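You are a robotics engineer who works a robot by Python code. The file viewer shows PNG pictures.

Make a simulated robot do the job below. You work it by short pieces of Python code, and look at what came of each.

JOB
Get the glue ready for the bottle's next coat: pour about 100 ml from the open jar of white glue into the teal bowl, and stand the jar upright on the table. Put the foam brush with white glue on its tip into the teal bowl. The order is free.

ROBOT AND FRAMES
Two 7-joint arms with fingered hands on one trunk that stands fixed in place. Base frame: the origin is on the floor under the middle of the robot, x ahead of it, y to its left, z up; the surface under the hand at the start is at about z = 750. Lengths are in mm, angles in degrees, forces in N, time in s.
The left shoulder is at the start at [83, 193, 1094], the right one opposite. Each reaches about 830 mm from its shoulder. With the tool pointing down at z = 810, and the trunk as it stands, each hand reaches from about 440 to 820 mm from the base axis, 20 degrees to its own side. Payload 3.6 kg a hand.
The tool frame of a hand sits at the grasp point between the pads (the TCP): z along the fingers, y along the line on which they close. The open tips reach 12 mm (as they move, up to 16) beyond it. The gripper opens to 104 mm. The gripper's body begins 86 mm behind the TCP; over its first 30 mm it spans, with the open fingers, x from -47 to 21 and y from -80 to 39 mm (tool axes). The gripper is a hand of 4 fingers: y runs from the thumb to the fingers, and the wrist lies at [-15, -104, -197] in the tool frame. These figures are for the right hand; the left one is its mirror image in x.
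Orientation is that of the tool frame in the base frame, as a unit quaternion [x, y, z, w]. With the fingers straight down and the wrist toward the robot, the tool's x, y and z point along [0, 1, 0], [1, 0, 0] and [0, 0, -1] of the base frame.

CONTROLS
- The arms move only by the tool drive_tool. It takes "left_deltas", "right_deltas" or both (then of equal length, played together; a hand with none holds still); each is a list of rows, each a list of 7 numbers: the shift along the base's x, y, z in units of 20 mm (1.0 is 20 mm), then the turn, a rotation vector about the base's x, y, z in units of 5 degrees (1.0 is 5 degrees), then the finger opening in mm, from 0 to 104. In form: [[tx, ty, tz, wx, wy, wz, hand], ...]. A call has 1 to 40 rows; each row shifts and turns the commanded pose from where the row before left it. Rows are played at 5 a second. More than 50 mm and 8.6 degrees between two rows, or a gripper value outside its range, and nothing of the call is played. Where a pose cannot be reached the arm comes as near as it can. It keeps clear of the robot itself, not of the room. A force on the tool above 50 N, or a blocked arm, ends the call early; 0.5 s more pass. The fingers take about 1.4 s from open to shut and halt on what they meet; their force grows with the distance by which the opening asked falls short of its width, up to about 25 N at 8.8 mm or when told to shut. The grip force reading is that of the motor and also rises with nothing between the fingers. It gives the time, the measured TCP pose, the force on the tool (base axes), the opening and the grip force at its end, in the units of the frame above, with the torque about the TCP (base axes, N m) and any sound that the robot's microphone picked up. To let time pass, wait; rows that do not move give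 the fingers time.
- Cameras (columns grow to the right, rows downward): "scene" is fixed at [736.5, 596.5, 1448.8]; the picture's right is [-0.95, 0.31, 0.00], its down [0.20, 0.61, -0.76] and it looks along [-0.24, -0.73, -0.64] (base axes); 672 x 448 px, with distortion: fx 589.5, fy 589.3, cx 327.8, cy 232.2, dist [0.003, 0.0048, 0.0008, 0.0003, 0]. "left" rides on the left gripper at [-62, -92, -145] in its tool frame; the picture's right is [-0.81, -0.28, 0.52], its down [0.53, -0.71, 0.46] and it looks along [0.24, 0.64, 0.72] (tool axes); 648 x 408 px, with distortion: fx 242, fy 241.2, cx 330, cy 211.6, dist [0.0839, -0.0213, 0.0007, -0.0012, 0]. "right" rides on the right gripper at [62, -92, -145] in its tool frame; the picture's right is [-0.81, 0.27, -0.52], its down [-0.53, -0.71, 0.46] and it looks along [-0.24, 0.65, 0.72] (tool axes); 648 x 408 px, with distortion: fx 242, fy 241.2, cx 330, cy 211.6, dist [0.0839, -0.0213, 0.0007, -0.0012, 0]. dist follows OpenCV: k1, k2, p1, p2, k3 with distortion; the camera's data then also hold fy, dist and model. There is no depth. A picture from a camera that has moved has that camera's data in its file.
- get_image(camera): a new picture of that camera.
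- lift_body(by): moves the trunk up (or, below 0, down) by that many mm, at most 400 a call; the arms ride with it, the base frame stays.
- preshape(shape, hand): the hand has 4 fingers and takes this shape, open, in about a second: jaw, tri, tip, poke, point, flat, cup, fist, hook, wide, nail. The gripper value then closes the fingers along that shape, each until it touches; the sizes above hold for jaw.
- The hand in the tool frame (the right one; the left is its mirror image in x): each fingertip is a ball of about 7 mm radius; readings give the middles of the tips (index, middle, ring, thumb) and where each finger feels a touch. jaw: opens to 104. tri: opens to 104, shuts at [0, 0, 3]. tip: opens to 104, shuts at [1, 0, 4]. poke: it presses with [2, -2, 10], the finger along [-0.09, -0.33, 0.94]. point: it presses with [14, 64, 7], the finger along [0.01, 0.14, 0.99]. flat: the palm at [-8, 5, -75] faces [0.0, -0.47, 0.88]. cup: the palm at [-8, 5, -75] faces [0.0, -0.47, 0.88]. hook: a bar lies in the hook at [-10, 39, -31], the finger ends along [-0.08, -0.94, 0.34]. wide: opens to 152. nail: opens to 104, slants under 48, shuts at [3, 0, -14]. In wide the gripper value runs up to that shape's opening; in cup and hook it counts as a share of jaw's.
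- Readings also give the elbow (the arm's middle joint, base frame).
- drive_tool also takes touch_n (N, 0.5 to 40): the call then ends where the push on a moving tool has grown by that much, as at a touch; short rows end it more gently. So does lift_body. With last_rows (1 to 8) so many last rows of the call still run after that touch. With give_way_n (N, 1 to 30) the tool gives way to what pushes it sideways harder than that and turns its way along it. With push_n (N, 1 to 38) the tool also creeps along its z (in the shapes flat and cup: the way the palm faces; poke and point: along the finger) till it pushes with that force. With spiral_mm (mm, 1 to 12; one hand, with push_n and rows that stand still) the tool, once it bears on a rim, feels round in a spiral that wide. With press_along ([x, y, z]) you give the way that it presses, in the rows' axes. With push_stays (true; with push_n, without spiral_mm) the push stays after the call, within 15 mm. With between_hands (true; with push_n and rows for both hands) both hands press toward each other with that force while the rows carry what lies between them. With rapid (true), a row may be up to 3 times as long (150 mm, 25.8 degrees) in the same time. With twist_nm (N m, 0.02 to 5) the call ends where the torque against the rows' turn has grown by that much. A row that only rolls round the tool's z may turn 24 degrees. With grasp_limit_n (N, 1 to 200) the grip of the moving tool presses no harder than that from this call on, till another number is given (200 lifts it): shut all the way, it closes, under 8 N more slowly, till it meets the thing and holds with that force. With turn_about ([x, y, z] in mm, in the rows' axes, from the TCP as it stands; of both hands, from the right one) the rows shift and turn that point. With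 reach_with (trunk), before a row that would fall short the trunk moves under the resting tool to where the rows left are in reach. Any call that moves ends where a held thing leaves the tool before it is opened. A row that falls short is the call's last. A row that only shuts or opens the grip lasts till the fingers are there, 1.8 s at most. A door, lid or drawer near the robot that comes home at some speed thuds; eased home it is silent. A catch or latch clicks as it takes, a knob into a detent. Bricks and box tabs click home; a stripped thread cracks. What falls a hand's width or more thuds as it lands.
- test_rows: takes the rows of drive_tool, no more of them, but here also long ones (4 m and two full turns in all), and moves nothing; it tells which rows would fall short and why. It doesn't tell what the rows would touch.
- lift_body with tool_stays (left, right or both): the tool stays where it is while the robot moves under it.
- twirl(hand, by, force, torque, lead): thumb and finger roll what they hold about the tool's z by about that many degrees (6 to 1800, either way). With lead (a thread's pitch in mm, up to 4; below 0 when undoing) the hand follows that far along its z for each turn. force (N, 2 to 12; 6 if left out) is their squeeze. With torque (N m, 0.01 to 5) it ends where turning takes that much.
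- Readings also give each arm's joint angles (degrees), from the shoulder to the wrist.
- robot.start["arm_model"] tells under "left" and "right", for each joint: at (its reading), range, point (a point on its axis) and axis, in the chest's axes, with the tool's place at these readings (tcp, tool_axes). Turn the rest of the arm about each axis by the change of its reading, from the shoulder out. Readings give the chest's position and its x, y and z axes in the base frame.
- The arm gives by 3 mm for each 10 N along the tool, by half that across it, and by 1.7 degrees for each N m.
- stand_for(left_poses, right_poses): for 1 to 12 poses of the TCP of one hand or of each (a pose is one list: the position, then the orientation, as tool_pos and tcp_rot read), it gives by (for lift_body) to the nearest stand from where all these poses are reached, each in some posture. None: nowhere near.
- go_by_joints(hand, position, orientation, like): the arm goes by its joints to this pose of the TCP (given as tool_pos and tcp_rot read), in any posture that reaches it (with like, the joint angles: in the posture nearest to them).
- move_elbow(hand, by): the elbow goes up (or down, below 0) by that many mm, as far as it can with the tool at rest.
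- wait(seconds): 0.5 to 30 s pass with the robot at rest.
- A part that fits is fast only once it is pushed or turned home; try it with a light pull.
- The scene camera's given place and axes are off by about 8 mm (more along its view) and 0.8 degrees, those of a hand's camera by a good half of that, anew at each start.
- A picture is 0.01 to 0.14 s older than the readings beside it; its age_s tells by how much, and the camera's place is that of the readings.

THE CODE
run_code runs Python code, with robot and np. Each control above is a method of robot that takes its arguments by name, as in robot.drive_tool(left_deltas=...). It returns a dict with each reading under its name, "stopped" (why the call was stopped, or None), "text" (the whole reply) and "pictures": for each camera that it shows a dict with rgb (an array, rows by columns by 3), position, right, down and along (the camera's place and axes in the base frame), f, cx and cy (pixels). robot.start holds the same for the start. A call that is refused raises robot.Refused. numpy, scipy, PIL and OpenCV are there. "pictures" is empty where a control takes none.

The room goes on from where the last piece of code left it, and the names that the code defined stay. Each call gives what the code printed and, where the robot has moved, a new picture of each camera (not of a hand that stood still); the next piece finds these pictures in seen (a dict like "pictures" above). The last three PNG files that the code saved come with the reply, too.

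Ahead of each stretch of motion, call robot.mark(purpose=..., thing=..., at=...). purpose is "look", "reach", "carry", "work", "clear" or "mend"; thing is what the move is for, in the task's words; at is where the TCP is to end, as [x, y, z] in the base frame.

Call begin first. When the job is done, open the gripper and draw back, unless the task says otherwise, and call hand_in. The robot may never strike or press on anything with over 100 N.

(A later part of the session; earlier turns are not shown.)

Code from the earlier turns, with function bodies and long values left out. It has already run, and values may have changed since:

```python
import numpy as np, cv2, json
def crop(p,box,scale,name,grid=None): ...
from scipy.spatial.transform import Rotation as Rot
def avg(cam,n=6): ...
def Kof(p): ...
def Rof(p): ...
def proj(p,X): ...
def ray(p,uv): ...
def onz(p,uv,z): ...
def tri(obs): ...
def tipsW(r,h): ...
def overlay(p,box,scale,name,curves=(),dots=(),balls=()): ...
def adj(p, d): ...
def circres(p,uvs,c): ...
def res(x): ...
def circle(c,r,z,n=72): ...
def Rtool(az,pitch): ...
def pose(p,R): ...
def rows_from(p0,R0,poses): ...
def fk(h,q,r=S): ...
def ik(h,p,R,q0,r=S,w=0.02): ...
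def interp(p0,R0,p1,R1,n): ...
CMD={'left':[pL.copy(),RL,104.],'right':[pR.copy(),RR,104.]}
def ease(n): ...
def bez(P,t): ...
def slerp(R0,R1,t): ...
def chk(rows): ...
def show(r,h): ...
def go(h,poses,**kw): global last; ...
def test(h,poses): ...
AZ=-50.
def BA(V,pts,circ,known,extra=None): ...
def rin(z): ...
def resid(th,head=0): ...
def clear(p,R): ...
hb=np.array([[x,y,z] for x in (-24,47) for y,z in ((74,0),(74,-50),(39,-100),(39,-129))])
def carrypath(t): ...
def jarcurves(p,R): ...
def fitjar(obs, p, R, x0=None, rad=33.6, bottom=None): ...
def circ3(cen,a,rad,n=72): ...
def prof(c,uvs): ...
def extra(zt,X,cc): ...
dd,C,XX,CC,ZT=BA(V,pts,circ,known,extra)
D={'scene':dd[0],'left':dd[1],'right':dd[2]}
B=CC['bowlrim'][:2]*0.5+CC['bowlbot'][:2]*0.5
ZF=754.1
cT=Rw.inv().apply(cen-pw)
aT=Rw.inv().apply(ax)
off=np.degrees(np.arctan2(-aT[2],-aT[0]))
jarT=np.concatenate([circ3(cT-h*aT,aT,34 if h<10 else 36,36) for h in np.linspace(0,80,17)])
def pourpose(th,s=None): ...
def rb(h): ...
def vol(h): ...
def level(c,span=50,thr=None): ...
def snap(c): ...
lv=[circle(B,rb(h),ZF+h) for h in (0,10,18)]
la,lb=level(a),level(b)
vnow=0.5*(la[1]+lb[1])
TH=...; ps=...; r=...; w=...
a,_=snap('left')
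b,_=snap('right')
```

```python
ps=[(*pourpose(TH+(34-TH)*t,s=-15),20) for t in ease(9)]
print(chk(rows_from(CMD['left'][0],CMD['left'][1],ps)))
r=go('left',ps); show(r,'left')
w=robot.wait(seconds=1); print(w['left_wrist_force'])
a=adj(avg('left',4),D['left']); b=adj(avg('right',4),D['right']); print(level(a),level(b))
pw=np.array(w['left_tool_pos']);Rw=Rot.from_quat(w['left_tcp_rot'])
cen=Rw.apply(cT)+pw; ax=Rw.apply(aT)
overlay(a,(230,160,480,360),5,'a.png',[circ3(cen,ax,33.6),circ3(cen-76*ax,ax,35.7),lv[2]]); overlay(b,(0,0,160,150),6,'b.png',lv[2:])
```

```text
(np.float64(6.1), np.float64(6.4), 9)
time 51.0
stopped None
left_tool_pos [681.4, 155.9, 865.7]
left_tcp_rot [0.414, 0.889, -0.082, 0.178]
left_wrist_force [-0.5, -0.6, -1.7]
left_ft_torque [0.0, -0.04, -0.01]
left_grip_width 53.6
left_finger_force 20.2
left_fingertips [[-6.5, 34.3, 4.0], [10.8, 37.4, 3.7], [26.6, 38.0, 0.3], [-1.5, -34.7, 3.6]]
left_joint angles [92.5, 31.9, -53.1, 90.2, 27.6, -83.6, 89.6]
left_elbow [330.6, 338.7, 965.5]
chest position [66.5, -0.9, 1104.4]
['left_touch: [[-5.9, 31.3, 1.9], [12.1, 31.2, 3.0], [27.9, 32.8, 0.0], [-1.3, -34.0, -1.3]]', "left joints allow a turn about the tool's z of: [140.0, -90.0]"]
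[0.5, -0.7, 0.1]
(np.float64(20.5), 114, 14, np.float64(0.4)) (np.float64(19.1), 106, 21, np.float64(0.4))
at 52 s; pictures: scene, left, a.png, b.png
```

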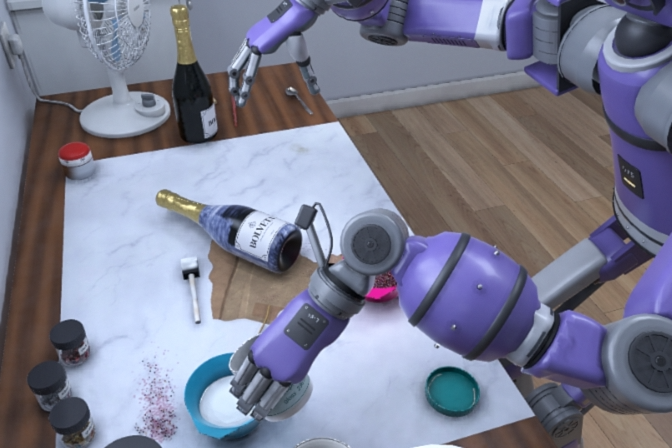

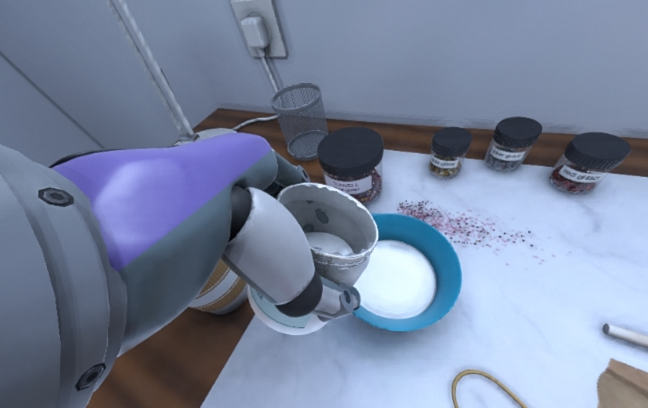

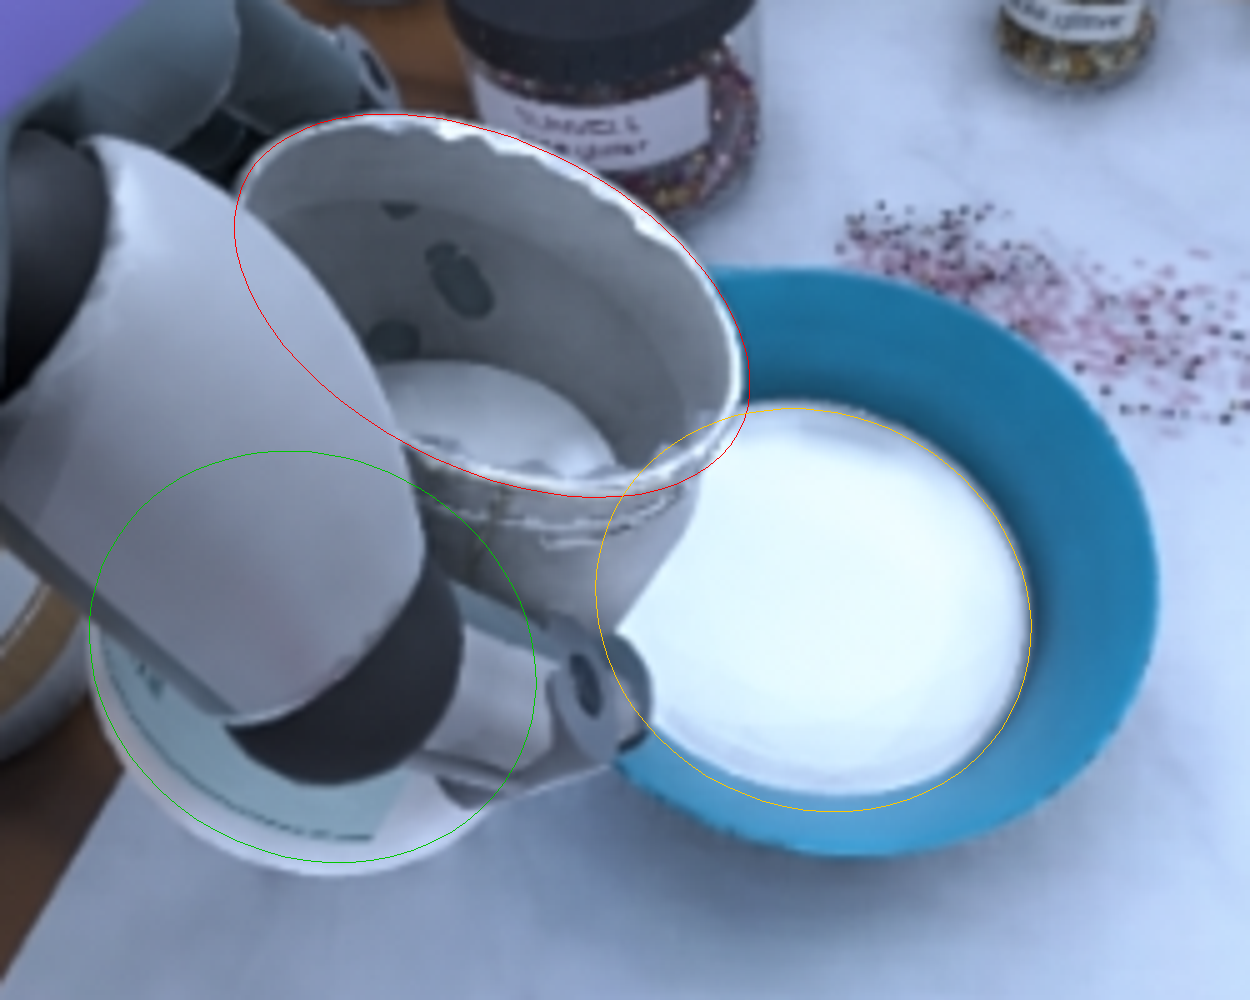

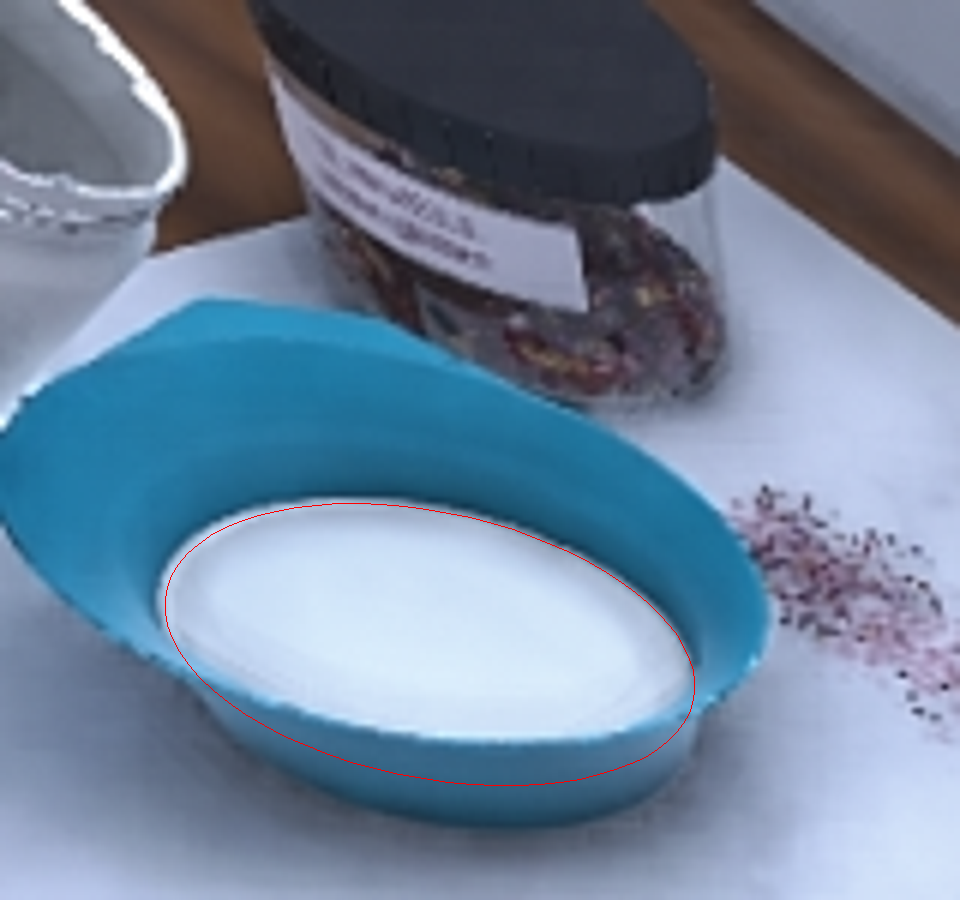

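```python
J=CC['jarrim'][:2].copy()
R0_=Rtool(AZ,off); a_=R0_.apply(aT); v=np.cross(a_,[0,0,1]); RU=Rot.from_rotvec(v/np.linalg.norm(v)*np.arcsin(np.linalg.norm(v)))*R0_
PU=np.r_[J,831.2]-RU.apply(cT); print(PU,RU.apply(aT))
p0,R0=CMD['left'][:2]
ps=[]
for t in ease(15):
    p=bez([p0,p0+[-40,-35,22],PU+[0,0,85],PU+[0,0,9]],t); u=np.clip(t/0.8,0,1); u=u*u*(3-2*u)*0.5+0.5*u
    ps.append((p,slerp(R0,RU,u),20))
print([float(clear(p,R)) for p,R,_ in ps]); print([round((R.apply(jarT)+p)[:,2].min()) for p,R,_ in ps])
print([float(np.min(np.hypot(np.clip(np.linalg.norm((R.apply(hb)+p)[:,:2]-[648,298],axis=1)-44,0,None),np.clip((R.apply(hb)+p)[:,2]-865,0,None))).round()) for p,R,_ in ps])
assert min(clear(p,R) for p,R,_ in ps)>10
robot.mark(purpose='carry',thing='open jar of white glue',at=[float(v) for v in PU])
r=go('left',ps); print(r['left_tool_pos'],r['left_wrist_force'],r['stopped'])
r=go('left',[(PU+[0,0,z],RU,20) for z in (6,3.5,1.5,0,-1.5,-3,-4.5)],touch_n=3); show(r,'left')
```

```text
[585.72613049  98.07127041 794.38494757] [-1.59704386e-18  6.21632160e-17  1.00000000e+00]
[15.7, 17.5, 20.1, 22.9, 25.7, 28.2, 30.4, 32.4, 35.0, 38.9, 43.5, 46.5, 47.7, 47.9, 48.0]
[819, 821, 824, 826, 828, 829, 827, 822, 815, 805, 793, 780, 770, 763, 760]
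[38.0, 39.0, 39.0, 40.0, 40.0, 40.0, 41.0, 46.0, 54.0, 60.0, 64.0, 66.0, 67.0, 67.0, 67.0]
[585.6, 97.2, 804.6] [0.4, 0.1, -1.3] None
time 57.0
stopped stopped in row 6 (left hand): the force on the tool changed by as much as was asked; the commanded pose now lies on the row's line, as far along as the tool got
left_tool_pos [586.3, 97.0, 796.5]
left_tcp_rot [0.384, 0.793, -0.177, 0.439]
left_wrist_force [0.2, 0.7, 0.9]
left_ft_torque [0.09, -0.01, -0.01]
left_grip_width 53.5
left_finger_force 19.9
left_fingertips [[-6.5, 34.3, 4.0], [10.8, 37.4, 3.7], [26.6, 38.0, 0.3], [-1.5, -34.7, 3.6]]
left_joint angles [56.5, 40.3, -48.6, 114.9, -9.3, -55.0, 126.5]
left_elbow [201.6, 379.3, 871.3]
chest position [66.2, -1.0, 1104.9]
['left_touch: [[-4.5, 30.1, 1.2], [11.8, 31.6, 3.8], [27.5, 33.2, 0.4], [-1.1, -34.0, -0.9]]', "left joints allow a turn about the tool's z of: [330.0, -120.0]", "stopped in row 6 (left hand): the force on the tool changed by as much as was asked; the commanded pose now lies on the row's line, as far along as the tool got"]
at 57 s; pictures: scene, left
```

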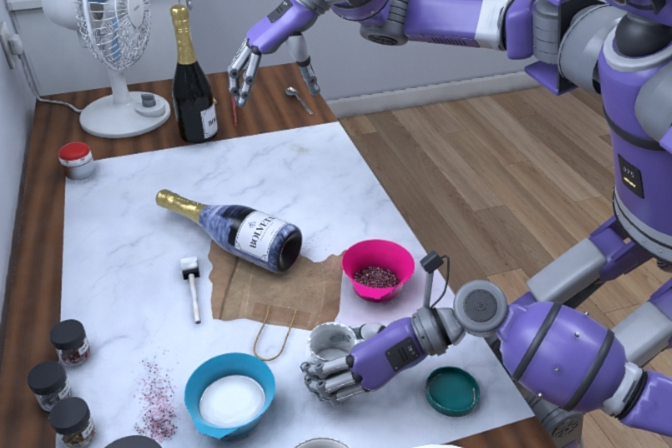

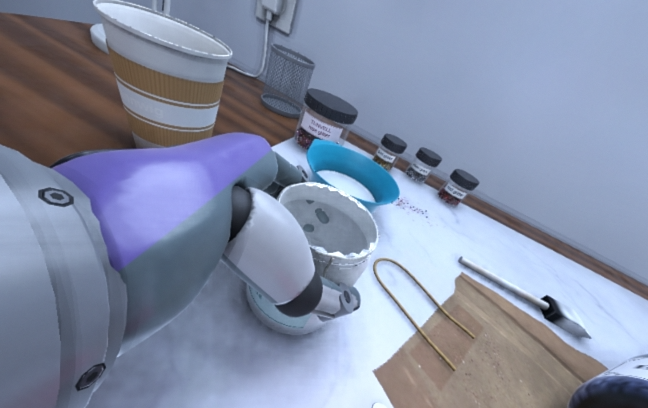

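```python
he=XX['hend'].copy(); ju=XX['junc'].copy(); ub=(ju-he); ub[2]=0; ub/=np.linalg.norm(ub); print(ub,np.degrees(np.arctan2(ub[1],ub[0])))
azb=np.degrees(np.arctan2(ub[1],ub[0]))
Rb=Rtool(azb,90); Pb=np.r_[(he+27*ub)[:2],748]
print(Rb.as_matrix().round(2),Pb)
cur=last
for h in ('left','right'):
    print(h,'grasp',robot.stand_for(**{h+'_poses':[pose(Pb,Rb)]}).get('by'))
    for hd in (azb,-70,-45,0,30):
        u=np.array([np.cos(np.radians(hd)),np.sin(np.radians(hd)),0]); Pp=np.r_[B,825]-72*u; Rp=Rtool(hd,120)
        s=robot.stand_for(**{h+'_poses':[pose(Pb,Rb),pose(Pp,Rp)]})
        t=robot.test_rows(**{h+'_deltas':rows_from(CMD[h][0],CMD[h][1],[(np.r_[CMD[h][0][:2],900],CMD[h][1],104),(Pb+[0,0,80],Rb,104),(Pb,Rb,104),(Pb+[0,0,120],Rb,104),(Pp+[0,0,40],Rp,104),(Pp,Rp,104)])})
        print(h,round(hd),s.get('by'),t['text'].split('\nleft fingertips')[0].split('\nright fingertips')[0])
```

```text
[-0.04228703 -0.9991055   0.        ] -92.42359073826485
[[ 0.04  1.   -0.  ]
 [ 1.   -0.04 -0.  ]
 [-0.    0.   -1.  ]] [741.85256106 -76.7389644  748.        ]
left grasp -300.0
left -92 -200.0 left hand would fall short: row 2, 3, 4 (row 2: the arm is stretched; short by 6.0 mm and 1.0 degrees; another posture of the arm reaches the last pose; with reach_with the robot looks for a place from which the rows are in reach)
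left -70 -200.0 left hand would fall short: row 2, 3, 4 (row 2: the arm is stretched; short by 6.0 mm and 1.0 degrees; another posture of the arm reaches the last pose; with reach_with the robot looks for a place from which the rows are in reach)
left -45 -200.0 left hand would fall short: row 2, 3, 4 (row 2: the arm is stretched; short by 6.0 mm and 1.0 degrees; another posture of the arm reaches the last pose; with reach_with the robot looks for a place from which the rows are in reach)
left 0 None left hand would fall short: row 2, 3, 4, 5, 6 (row 2: the arm is stretched; short by 6.0 mm and 1.0 degrees; no clear posture reaches the last pose from here; with reach_with the robot looks for a place from which the rows are in reach)
left 30 None left hand would fall short: row 2, 3, 4, 5, 6 (row 2: the arm is stretched; short by 6.0 mm and 1.0 degrees; no clear posture reaches the last pose from here; with reach_with the robot looks for a place from which the rows are in reach)
right grasp -300.0
right -92 -200.0 right hand would fall short: row 6 (row 6: joint 2 at its end (1 is at the shoulder); short by 29.0 mm and 0.0 degrees; the last pose is in reach with the trunk moved by -50.0 mm; with reach_with the robot looks for a place from which the rows are in reach)
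right -70 -200.0 right hand would fall short: row 5, 6 (row 5: joint 7 at its end (1 is at the shoulder); short by 11.0 mm and 2.0 degrees; the last pose is in reach with the trunk moved by -50.0 mm; with reach_with the robot looks for a place from which the rows are in reach)
right -45 None right hand would fall short: row 5, 6 (row 5: joint 7 at its end (1 is at the shoulder); short by 97.0 mm and 21.0 degrees; the last pose is in reach with the trunk moved by -150.0 mm; with reach_with the robot looks for a place from which the rows are in reach)
right 0 None right hand would fall short: row 5, 6 (row 5: joint 7 at its end (1 is at the shoulder); short by 154.0 mm and 67.0 degrees; no clear posture reaches the last pose from here; with reach_with the robot looks for a place from which the rows are in reach)
right 30 None right hand would fall short: row 5, 6 (row 5: joint 7 at its end (1 is at the shoulder); short by 146.0 mm and 98.0 degrees; no clear posture reaches the last pose from here; with reach_with the robot looks for a place from which the rows are in reach)
at 57 s; pictures: scene
```

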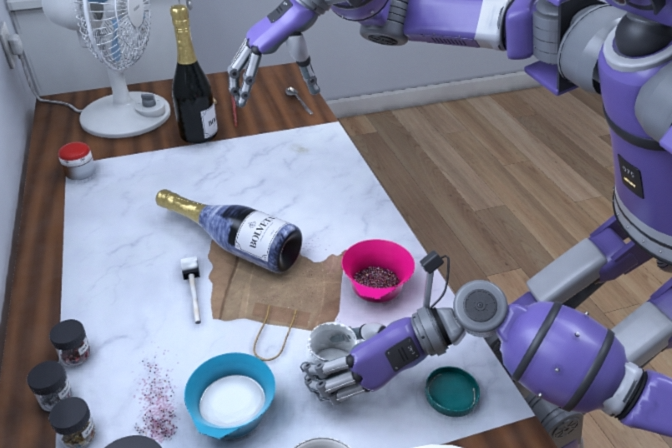

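```python
def tt(h,poses):
    t=robot.test_rows(**{h+'_deltas':rows_from(CMD[h][0],CMD[h][1],poses)})
    return t['text'].split('\nleft fingertips')[0].split('\nright fingertips')[0][:150]
for pit in (85,80,75,70):
    Rb_=Rtool(azb,pit); hd=-80
    u=np.array([np.cos(np.radians(hd)),np.sin(np.radians(hd)),0]); Pp=np.r_[B,825]-72*u; Rp=Rtool(hd,pit+30)
    print('left',pit,tt('left',[(np.r_[CMD['left'][0][:2],900],CMD['left'][1],104),(Pb+[0,0,60],Rb_,104),(Pb,Rb_,104),(Pb+[0,0,80],Rb_,104),(Pp+[0,0,40],Rp,104),(Pp,Rp,104)]))
for hd in (-100,-92,-80,-65):
  for lean in (30,35):
    for roll in (0,15):
        u=np.array([np.cos(np.radians(hd)),np.sin(np.radians(hd)),0]); Pp=np.r_[B,825]-72*u
        Rp=Rtool(hd,90+lean)*Rot.from_rotvec([-np.radians(roll),0,0])
        print('right',hd,lean,roll,tt('right',[(Pb+[0,0,80],Rb,104),(Pb,Rb,104),(Pb+[0,0,120],Rb,104),(Pp+[0,0,40],Rp,104),(Pp,Rp,104)]))
```

```text
left 85 left hand would fall short: row 2, 3, 4 (row 2: the arm is stretched; short by 4.0 mm and 1.0 degrees; another posture of the arm reaches the last pos
left 80 left hand would fall short: row 3 (row 3: the arm is stretched; short by 49.0 mm and 0.0 degrees; another posture of the arm reaches the last pose; wi
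left 75 left hand would fall short: row 3 (row 3: the arm is stretched; short by 29.0 mm and 0.0 degrees; another posture of the arm reaches the last pose; wi
left 70 left hand would fall short: row 3 (row 3: the arm is stretched; short by 19.0 mm and 0.0 degrees; another posture of the arm reaches the last pose; wi
right -100 30 0 right hand would fall short: row 4, 5 (row 4: the arm is stretched; short by 20.0 mm and 2.0 degrees; the last pose is in reach with the trunk moved b
right -100 30 15 every row is in reach
right -100 35 0 right hand would fall short: row 5 (row 5: joint 2 at its end (1 is at the shoulder); short by 20.0 mm and 0.0 degrees; the last pose is in reach with
right -100 35 15 every row is in reach
right -92 30 0 right hand would fall short: row 4, 5 (row 4: joint 2 at its end (1 is at the shoulder); short by 6.0 mm and 1.0 degrees; the last pose is in reach wi
right -92 30 15 every row is in reach
right -92 35 0 right hand would fall short: row 5 (row 5: joint 2 at its end (1 is at the shoulder); short by 10.0 mm and 0.0 degrees; the last pose is in reach with
right -92 35 15 every row is in reach
right -80 30 0 right hand would fall short: row 5 (row 5: the arm is stretched; short by 31.0 mm and 0.0 degrees; the last pose is in reach with the trunk moved by -
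right -80 30 15 every row is in reach
right -80 35 0 right hand would fall short: row 5 (row 5: joint 2 at its end (1 is at the shoulder); short by 20.0 mm and 0.0 degrees; the last pose is in reach with
right -80 35 15 every row is in reach
right -65 30 0 right hand would fall short: row 4, 5 (row 4: joint 7 at its end (1 is at the shoulder); short by 24.0 mm and 3.0 degrees; the last pose is in reach w
right -65 30 15 every row is in reach
right -65 35 0 right hand would fall short: row 4, 5 (row 4: joint 7 at its end (1 is at the shoulder); short by 31.0 mm and 5.0 degrees; the last pose is in reach w
right -65 35 15 every row is in reach
at 57 s; pictures: scene
```

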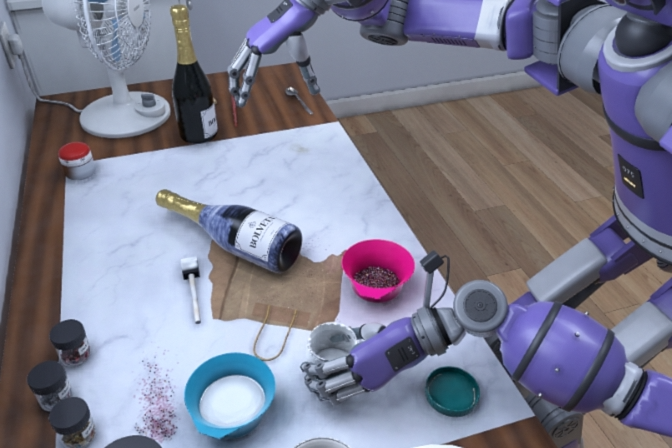

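```python
p0=CMD['left'][0].copy(); CMD['left'][1]=RU; zU=RU.apply([0,0,1])
PARK=np.array([480,245,905.])
ps=[(p0,RU,104)]+[(bez([p0,p0-75*zU,p0-115*zU,PARK],t),RU,104) for t in ease(11)]
print([ (RU.inv().apply(p-p0)).round().tolist() for p,_,_ in ps])
rows=rows_from(CMD['left'][0],CMD['left'][1],ps); print(chk(rows)); t=robot.test_rows(left_deltas=rows)['text']; print(t); assert 'every row' in t
robot.mark(purpose='clear',thing='open jar of white glue',at=[float(v) for v in PARK])
r=go('left',ps); show(r,'left')
s4=adj(avg('scene',4),D['scene']); l4=adj(avg('left',4),D['left'])
cur=[circle(J,34.2,831.2),circle(J,36,755),circle(B,58.7,803.2),circle(B,rb(18),ZF+18)]
overlay(s4,(170,300,400,448),5,'a.png',cur)
overlay(l4,(320,150,520,340),5,'b.png',cur)
print(level(s4),level(l4))
```

```text
[[0.0, 0.0, 0.0], [0.0, 0.0, -5.0], [0.0, 0.0, -17.0], [0.0, 0.0, -36.0], [0.0, 0.0, -59.0], [1.0, 2.0, -84.0], [2.0, 4.0, -111.0], [4.0, 7.0, -139.0], [6.0, 11.0, -166.0], [9.0, 15.0, -189.0], [10.0, 19.0, -205.0], [11.0, 20.0, -211.0]]
(np.float64(27.9), np.float64(0.0), 12)
every row is in reach
left fingertips at the last pose, as now bent (base frame): [[509.0, 263.0, 909.0], [506.0, 273.0, 895.0], [499.0, 283.0, 884.0], [454.0, 222.0, 902.0]]
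time 65.0
stopped None
left_tool_pos [476.8, 245.8, 902.5]
left_tcp_rot [0.383, 0.793, -0.179, 0.438]
left_wrist_force [-0.7, -0.4, -0.6]
left_ft_torque [0.04, -0.02, -0.01]
left_grip_width 99.6
left_finger_force 0.0
left_fingertips [[-6.2, 58.5, 2.8], [11.7, 58.0, 4.6], [28.4, 60.5, 1.0], [-0.5, -58.6, 2.3]]
left_joint angles [34.3, 96.4, -30.7, 142.1, -8.5, -43.3, 164.2]
left_elbow [105.0, 503.0, 1112.2]
chest position [65.4, -0.0, 1104.2]
["left joints allow a turn about the tool's z of: [20.0, -90.0]"]
(np.float64(18.4), 101, 21, np.float64(0.4)) (np.float64(15.6), 85, 21, np.float64(0.2))
at 65 s; pictures: scene, left, a.png, b.png
```

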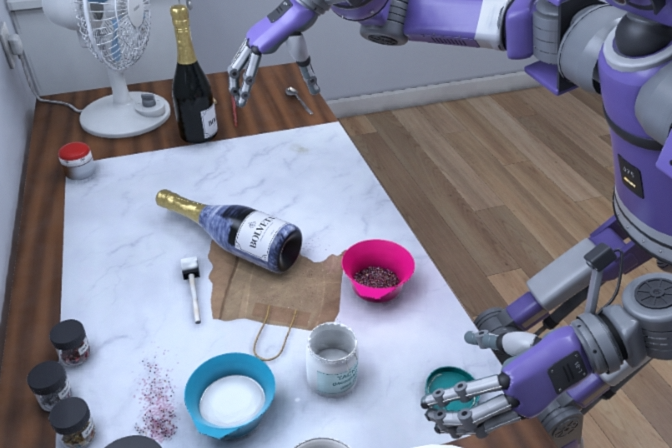

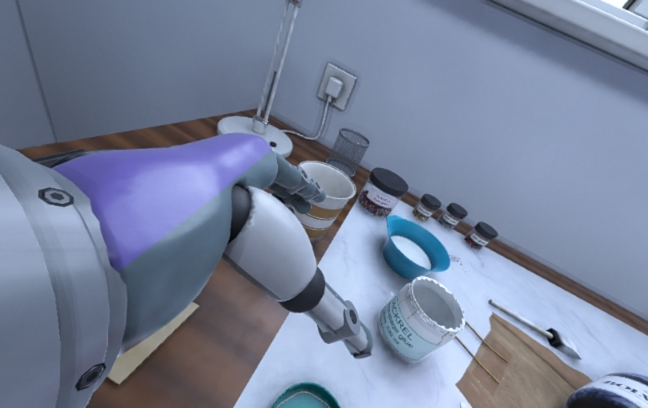

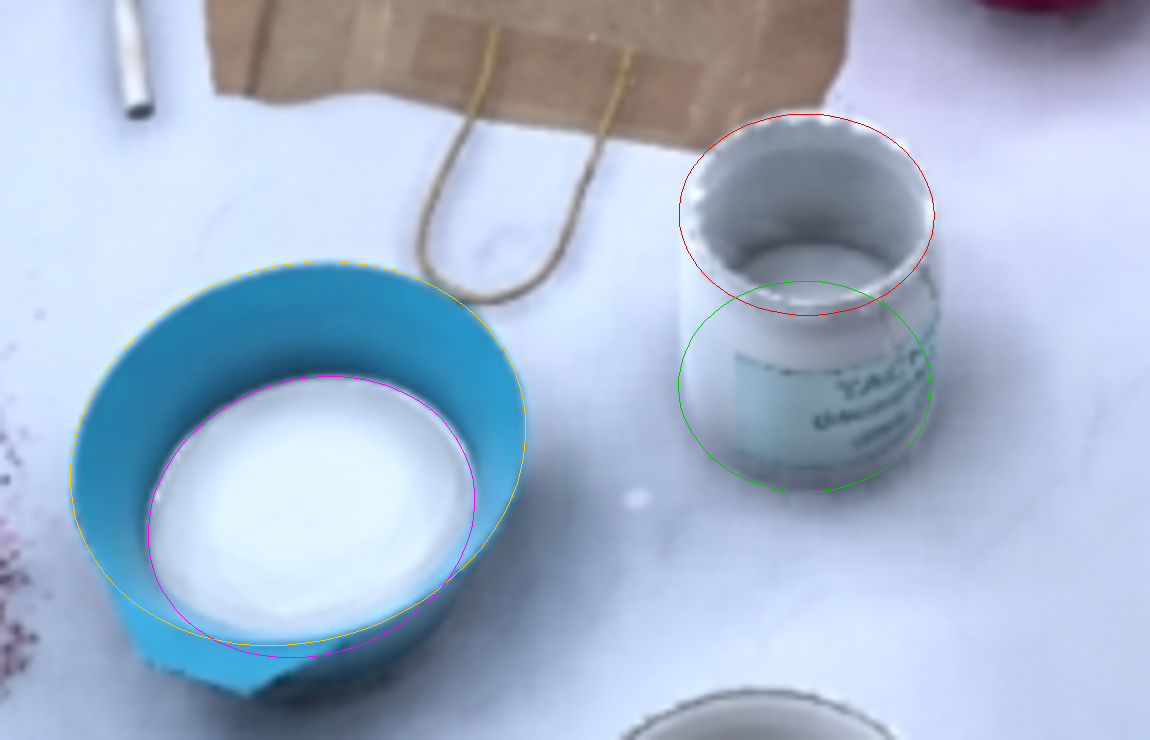

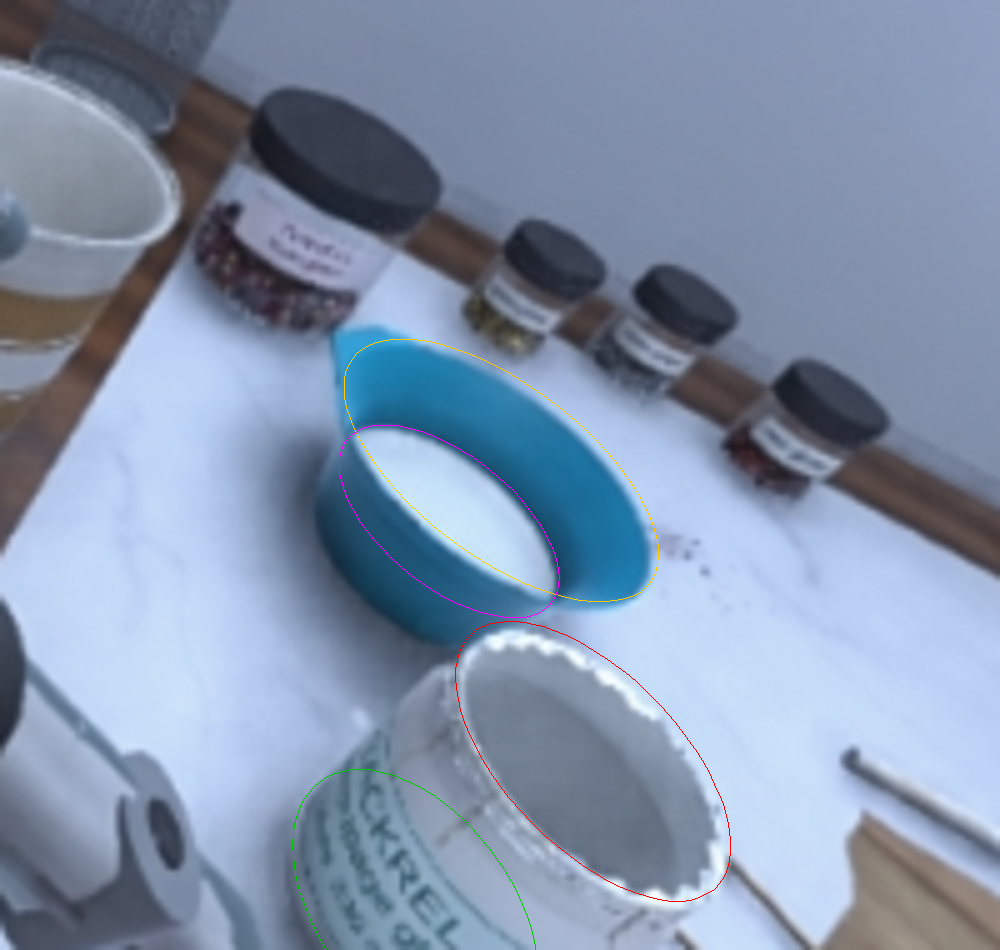

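```python
Pb=np.r_[(he+25*ub)[:2],748]
robot.mark(purpose='reach',thing='foam brush',at=[float(v) for v in Pb])
r=robot.preshape(shape='nail',hand='right'); show(r,'right')
p0,R0=CMD['right'][:2]; PH=Pb+[0,0,42]
ps=[(bez([p0,p0+[90,75,-30],PH+[0,0,90],PH],t),slerp(R0,Rb,t),104+(20-104)*min(1,t*1.25)) for t in ease(15)]
rows=rows_from(CMD['right'][0],CMD['right'][1],ps); print(chk(rows)); t=robot.test_rows(right_deltas=rows)['text']; print(t); assert 'every row' in t
r=go('right',ps); show(r,'right'); print(PH)
```

```text
time 66.3
stopped None
right_tool_pos [555.3, -229.0, 1029.9]
right_tcp_rot [0.707, 0.707, 0.0, -0.001]
right_wrist_force [0.0, 0.1, -0.7]
right_ft_torque [-0.01, 0.01, 0.0]
right_grip_width 103.2
right_finger_force 0.1
right_fingertips [[0.5, 58.0, 3.6], [-8.6, -3.6, -45.9], [-24.5, -7.8, -50.0], [-0.2, -58.8, 1.8]]
right_joint angles [107.7, 50.2, -43.4, 109.2, -118.6, 101.1, -137.1]
right_elbow [294.9, -419.0, 1058.1]
chest position [65.4, -0.0, 1104.2]
[]
(np.float64(40.3), np.float64(0.3), 15)
every row is in reach
right fingertips at the last pose, as now bent (base frame): [[801.0, -76.0, 787.0], [739.0, -84.0, 836.0], [734.0, -99.0, 841.0], [684.0, -72.0, 788.0]]
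time 69.7
stopped None
right_tool_pos [743.7, -74.3, 790.3]
right_tcp_rot [0.721, 0.693, -0.001, 0.002]
right_wrist_force [-0.8, 0.7, 1.0]
right_ft_torque [-0.01, -0.03, 0.01]
right_grip_width 19.7
right_finger_force 0.2
right_fingertips [[2.4, 17.2, -14.0], [-9.1, -4.5, -47.2], [-25.3, -6.6, -55.8], [1.8, -18.0, -14.8]]
right_joint angles [104.7, 9.6, -70.2, 45.2, -138.1, 59.3, -138.0]
right_elbow [381.1, -218.5, 1007.6]
chest position [65.4, 0.1, 1105.8]
["right joints allow a turn about the tool's z of: [30.0, -20.0]"]
[741.93713511 -74.74075339 790.        ]
at 70 s; pictures: scene, right
```

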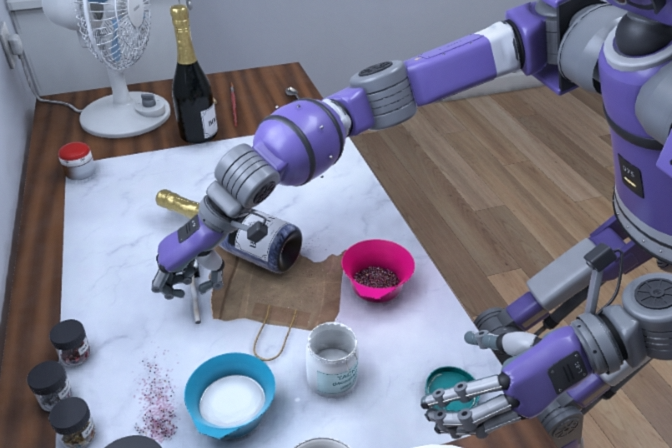

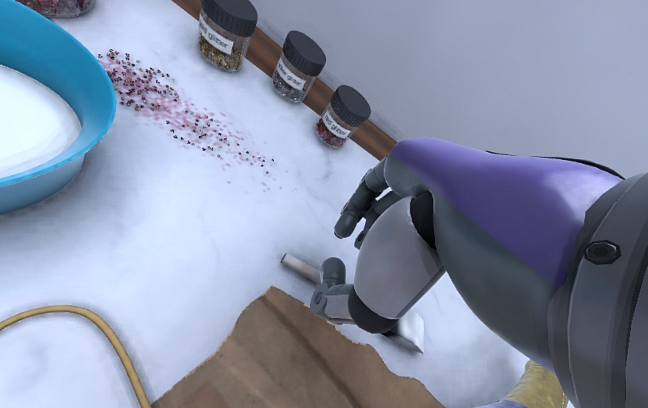

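```python
A5=avg('right'); r5=adj(A5,D['right']); s5=adj(avg('scene',4),D['scene'])
T=tipsW(last,'right'); print(T.round(1))
land=T[[0,3]].copy(); land[:,2]=752
cur=[np.array([he+[0,0,1],ju,ju+45*ub]),land]
overlay(r5,(240,190,440,370),6,'a.png',cur,balls=[(T[0],7),(T[3],7)],dots=[land,XX['pc1'],XX['tipnear']])
crop(r5,(240,190,440,370),6,'b.png',10)
overlay(s5,(140,240,250,335),9,'c.png',cur,balls=[(T[0],7),(T[3],7)],dots=[land])
```

```text
[[761.  -72.5 804.3]
 [738.8 -83.  837.5]
 [736.  -99.1 846.2]
 [725.8 -71.7 805.1]]
at 70 s; pictures: a.png, b.png, c.png
```

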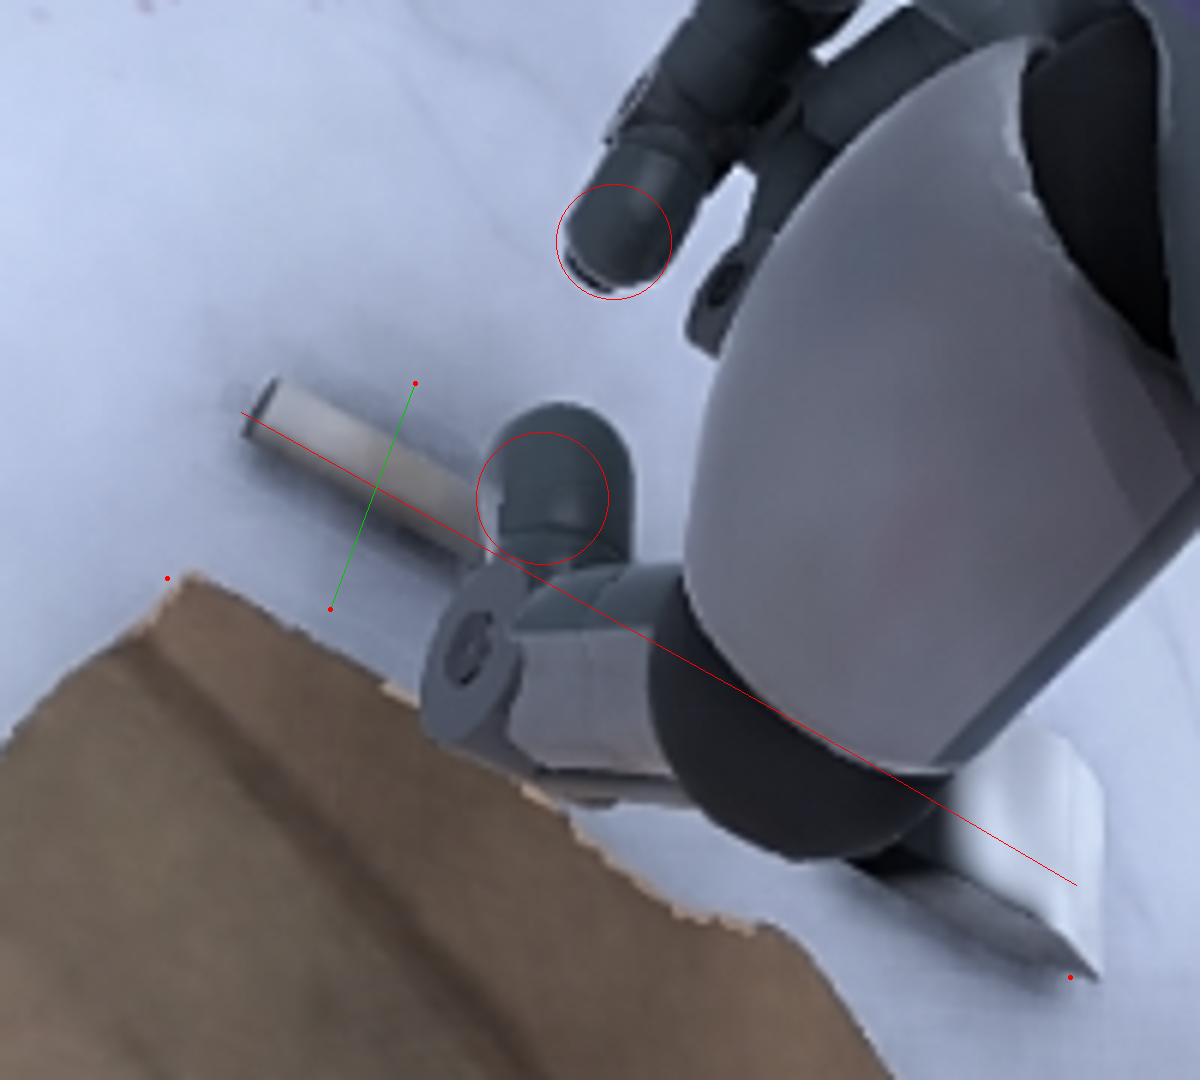

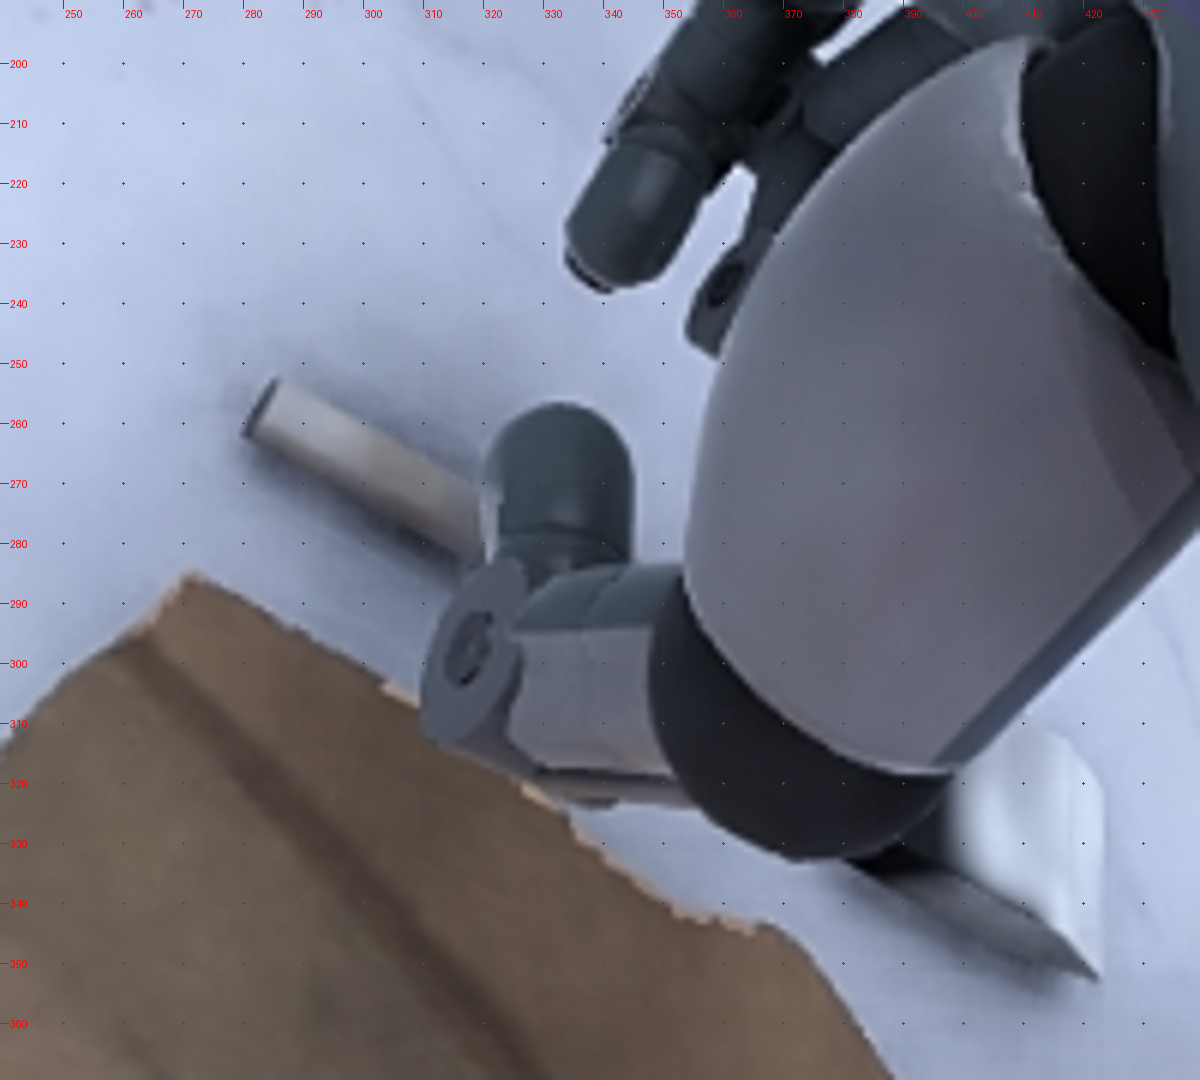

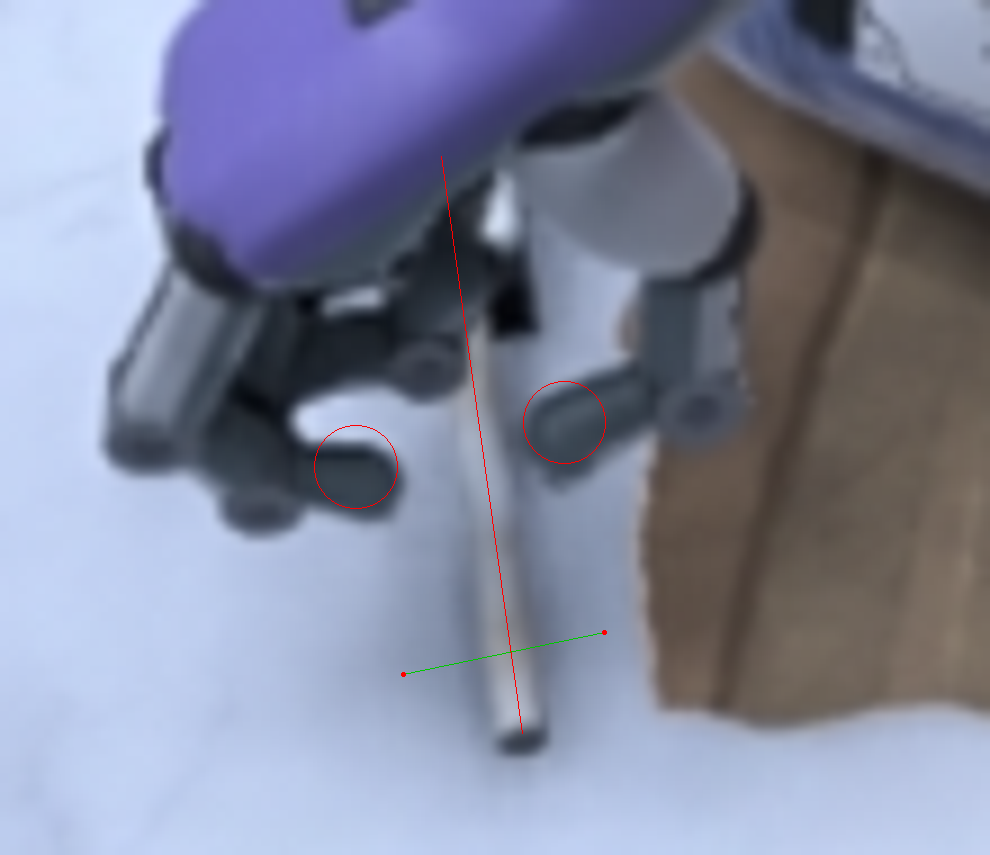

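```python
p0=CMD['right'][0].copy(); P1=np.array([p0[0]-0.3,p0[1]-3,755.])
r=go('right',[(p0+(P1-p0)*t,Rb,20) for t in (0.15,0.45,0.78,1)]); print(r['right_tool_pos'],r['right_wrist_force'])
r=go('right',[(P1-[0,0,z],Rb,20) for z in np.arange(2,17,2)],touch_n=3); show(r,'right')
```

```text
[740.7, -77.0, 754.5] [0.3, 0.0, 0.6]
time 73.2
stopped stopped in row 8 (right hand): the force on the tool changed by as much as was asked; the commanded pose now lies on the row's line, as far along as the tool got
right_tool_pos [742.5, -79.2, 742.9]
right_tcp_rot [0.721, 0.693, -0.001, 0.003]
right_wrist_force [-0.1, 0.0, 0.3]
right_ft_torque [0.0, -0.05, 0.03]
right_grip_width 20.0
right_finger_force 0.0
right_fingertips [[2.4, 17.2, -14.0], [-9.1, -4.5, -47.2], [-25.3, -6.6, -55.8], [1.8, -18.0, -14.8]]
right_joint angles [101.5, 7.4, -71.7, 38.7, -138.8, 52.6, -138.7]
right_elbow [379.9, -205.3, 988.9]
chest position [65.2, 0.1, 1105.8]
['right_touch: [[6.1, 13.0, -7.1], -, -, -]', "right joints allow a turn about the tool's z of: [20.0, -20.0]", "stopped in row 8 (right hand): the force on the tool changed by as much as was asked; the commanded pose now lies on the row's line, as far along as the tool got"]
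at 73 s; pictures: scene, right
```

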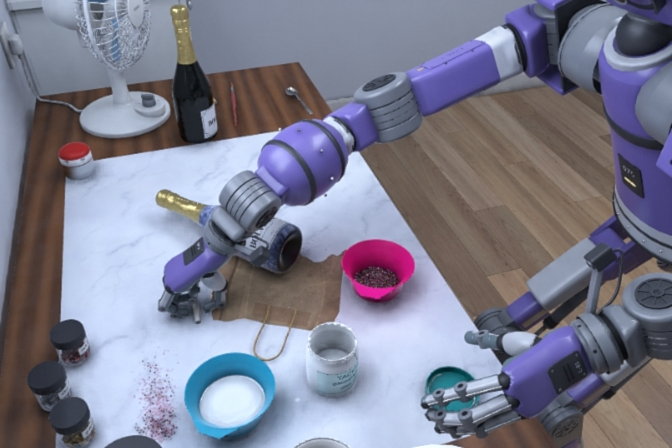

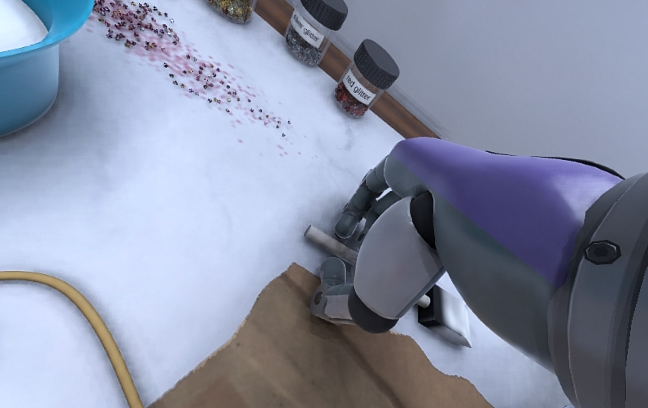

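```python
CMD['right']=[np.array([P1[0],P1[1],742.9]),Rb,20]
r=robot.drive_tool(right_deltas=[[0,0,0,0,0,0,0]]*2,grasp_limit_n=5,push_n=3); last=r; show(r,'right')
r6=adj(avg('right',4),D['right']); crop(r6,(280,190,490,370),5,'a.png',10)
s6=adj(avg('scene',4),D['scene']); crop(s6,(140,240,250,335),9,'b.png',10)
```

```text
time 75.3
stopped None
right_tool_pos [742.2, -78.9, 742.4]
right_tcp_rot [0.721, 0.693, -0.001, 0.003]
right_wrist_force [0.3, -0.5, 2.9]
right_ft_torque [0.0, -0.02, -0.04]
right_grip_width 5.4
right_finger_force 4.9
right_fingertips [[4.1, 6.8, -14.2], [-9.8, -3.1, -56.4], [-25.4, -6.4, -62.9], [1.6, -12.1, -14.9]]
right_joint angles [101.5, 7.4, -71.7, 38.8, -138.9, 52.6, -138.5]
right_elbow [379.9, -205.3, 988.9]
chest position [65.1, -0.0, 1105.8]
['right_touch: [[3.5, 5.2, -12.3], -, -, [2.1, -6.0, -14.5]]', "right joints allow a turn about the tool's z of: [20.0, -20.0]"]
at 75 s; pictures: scene, right, a.png, b.png
```

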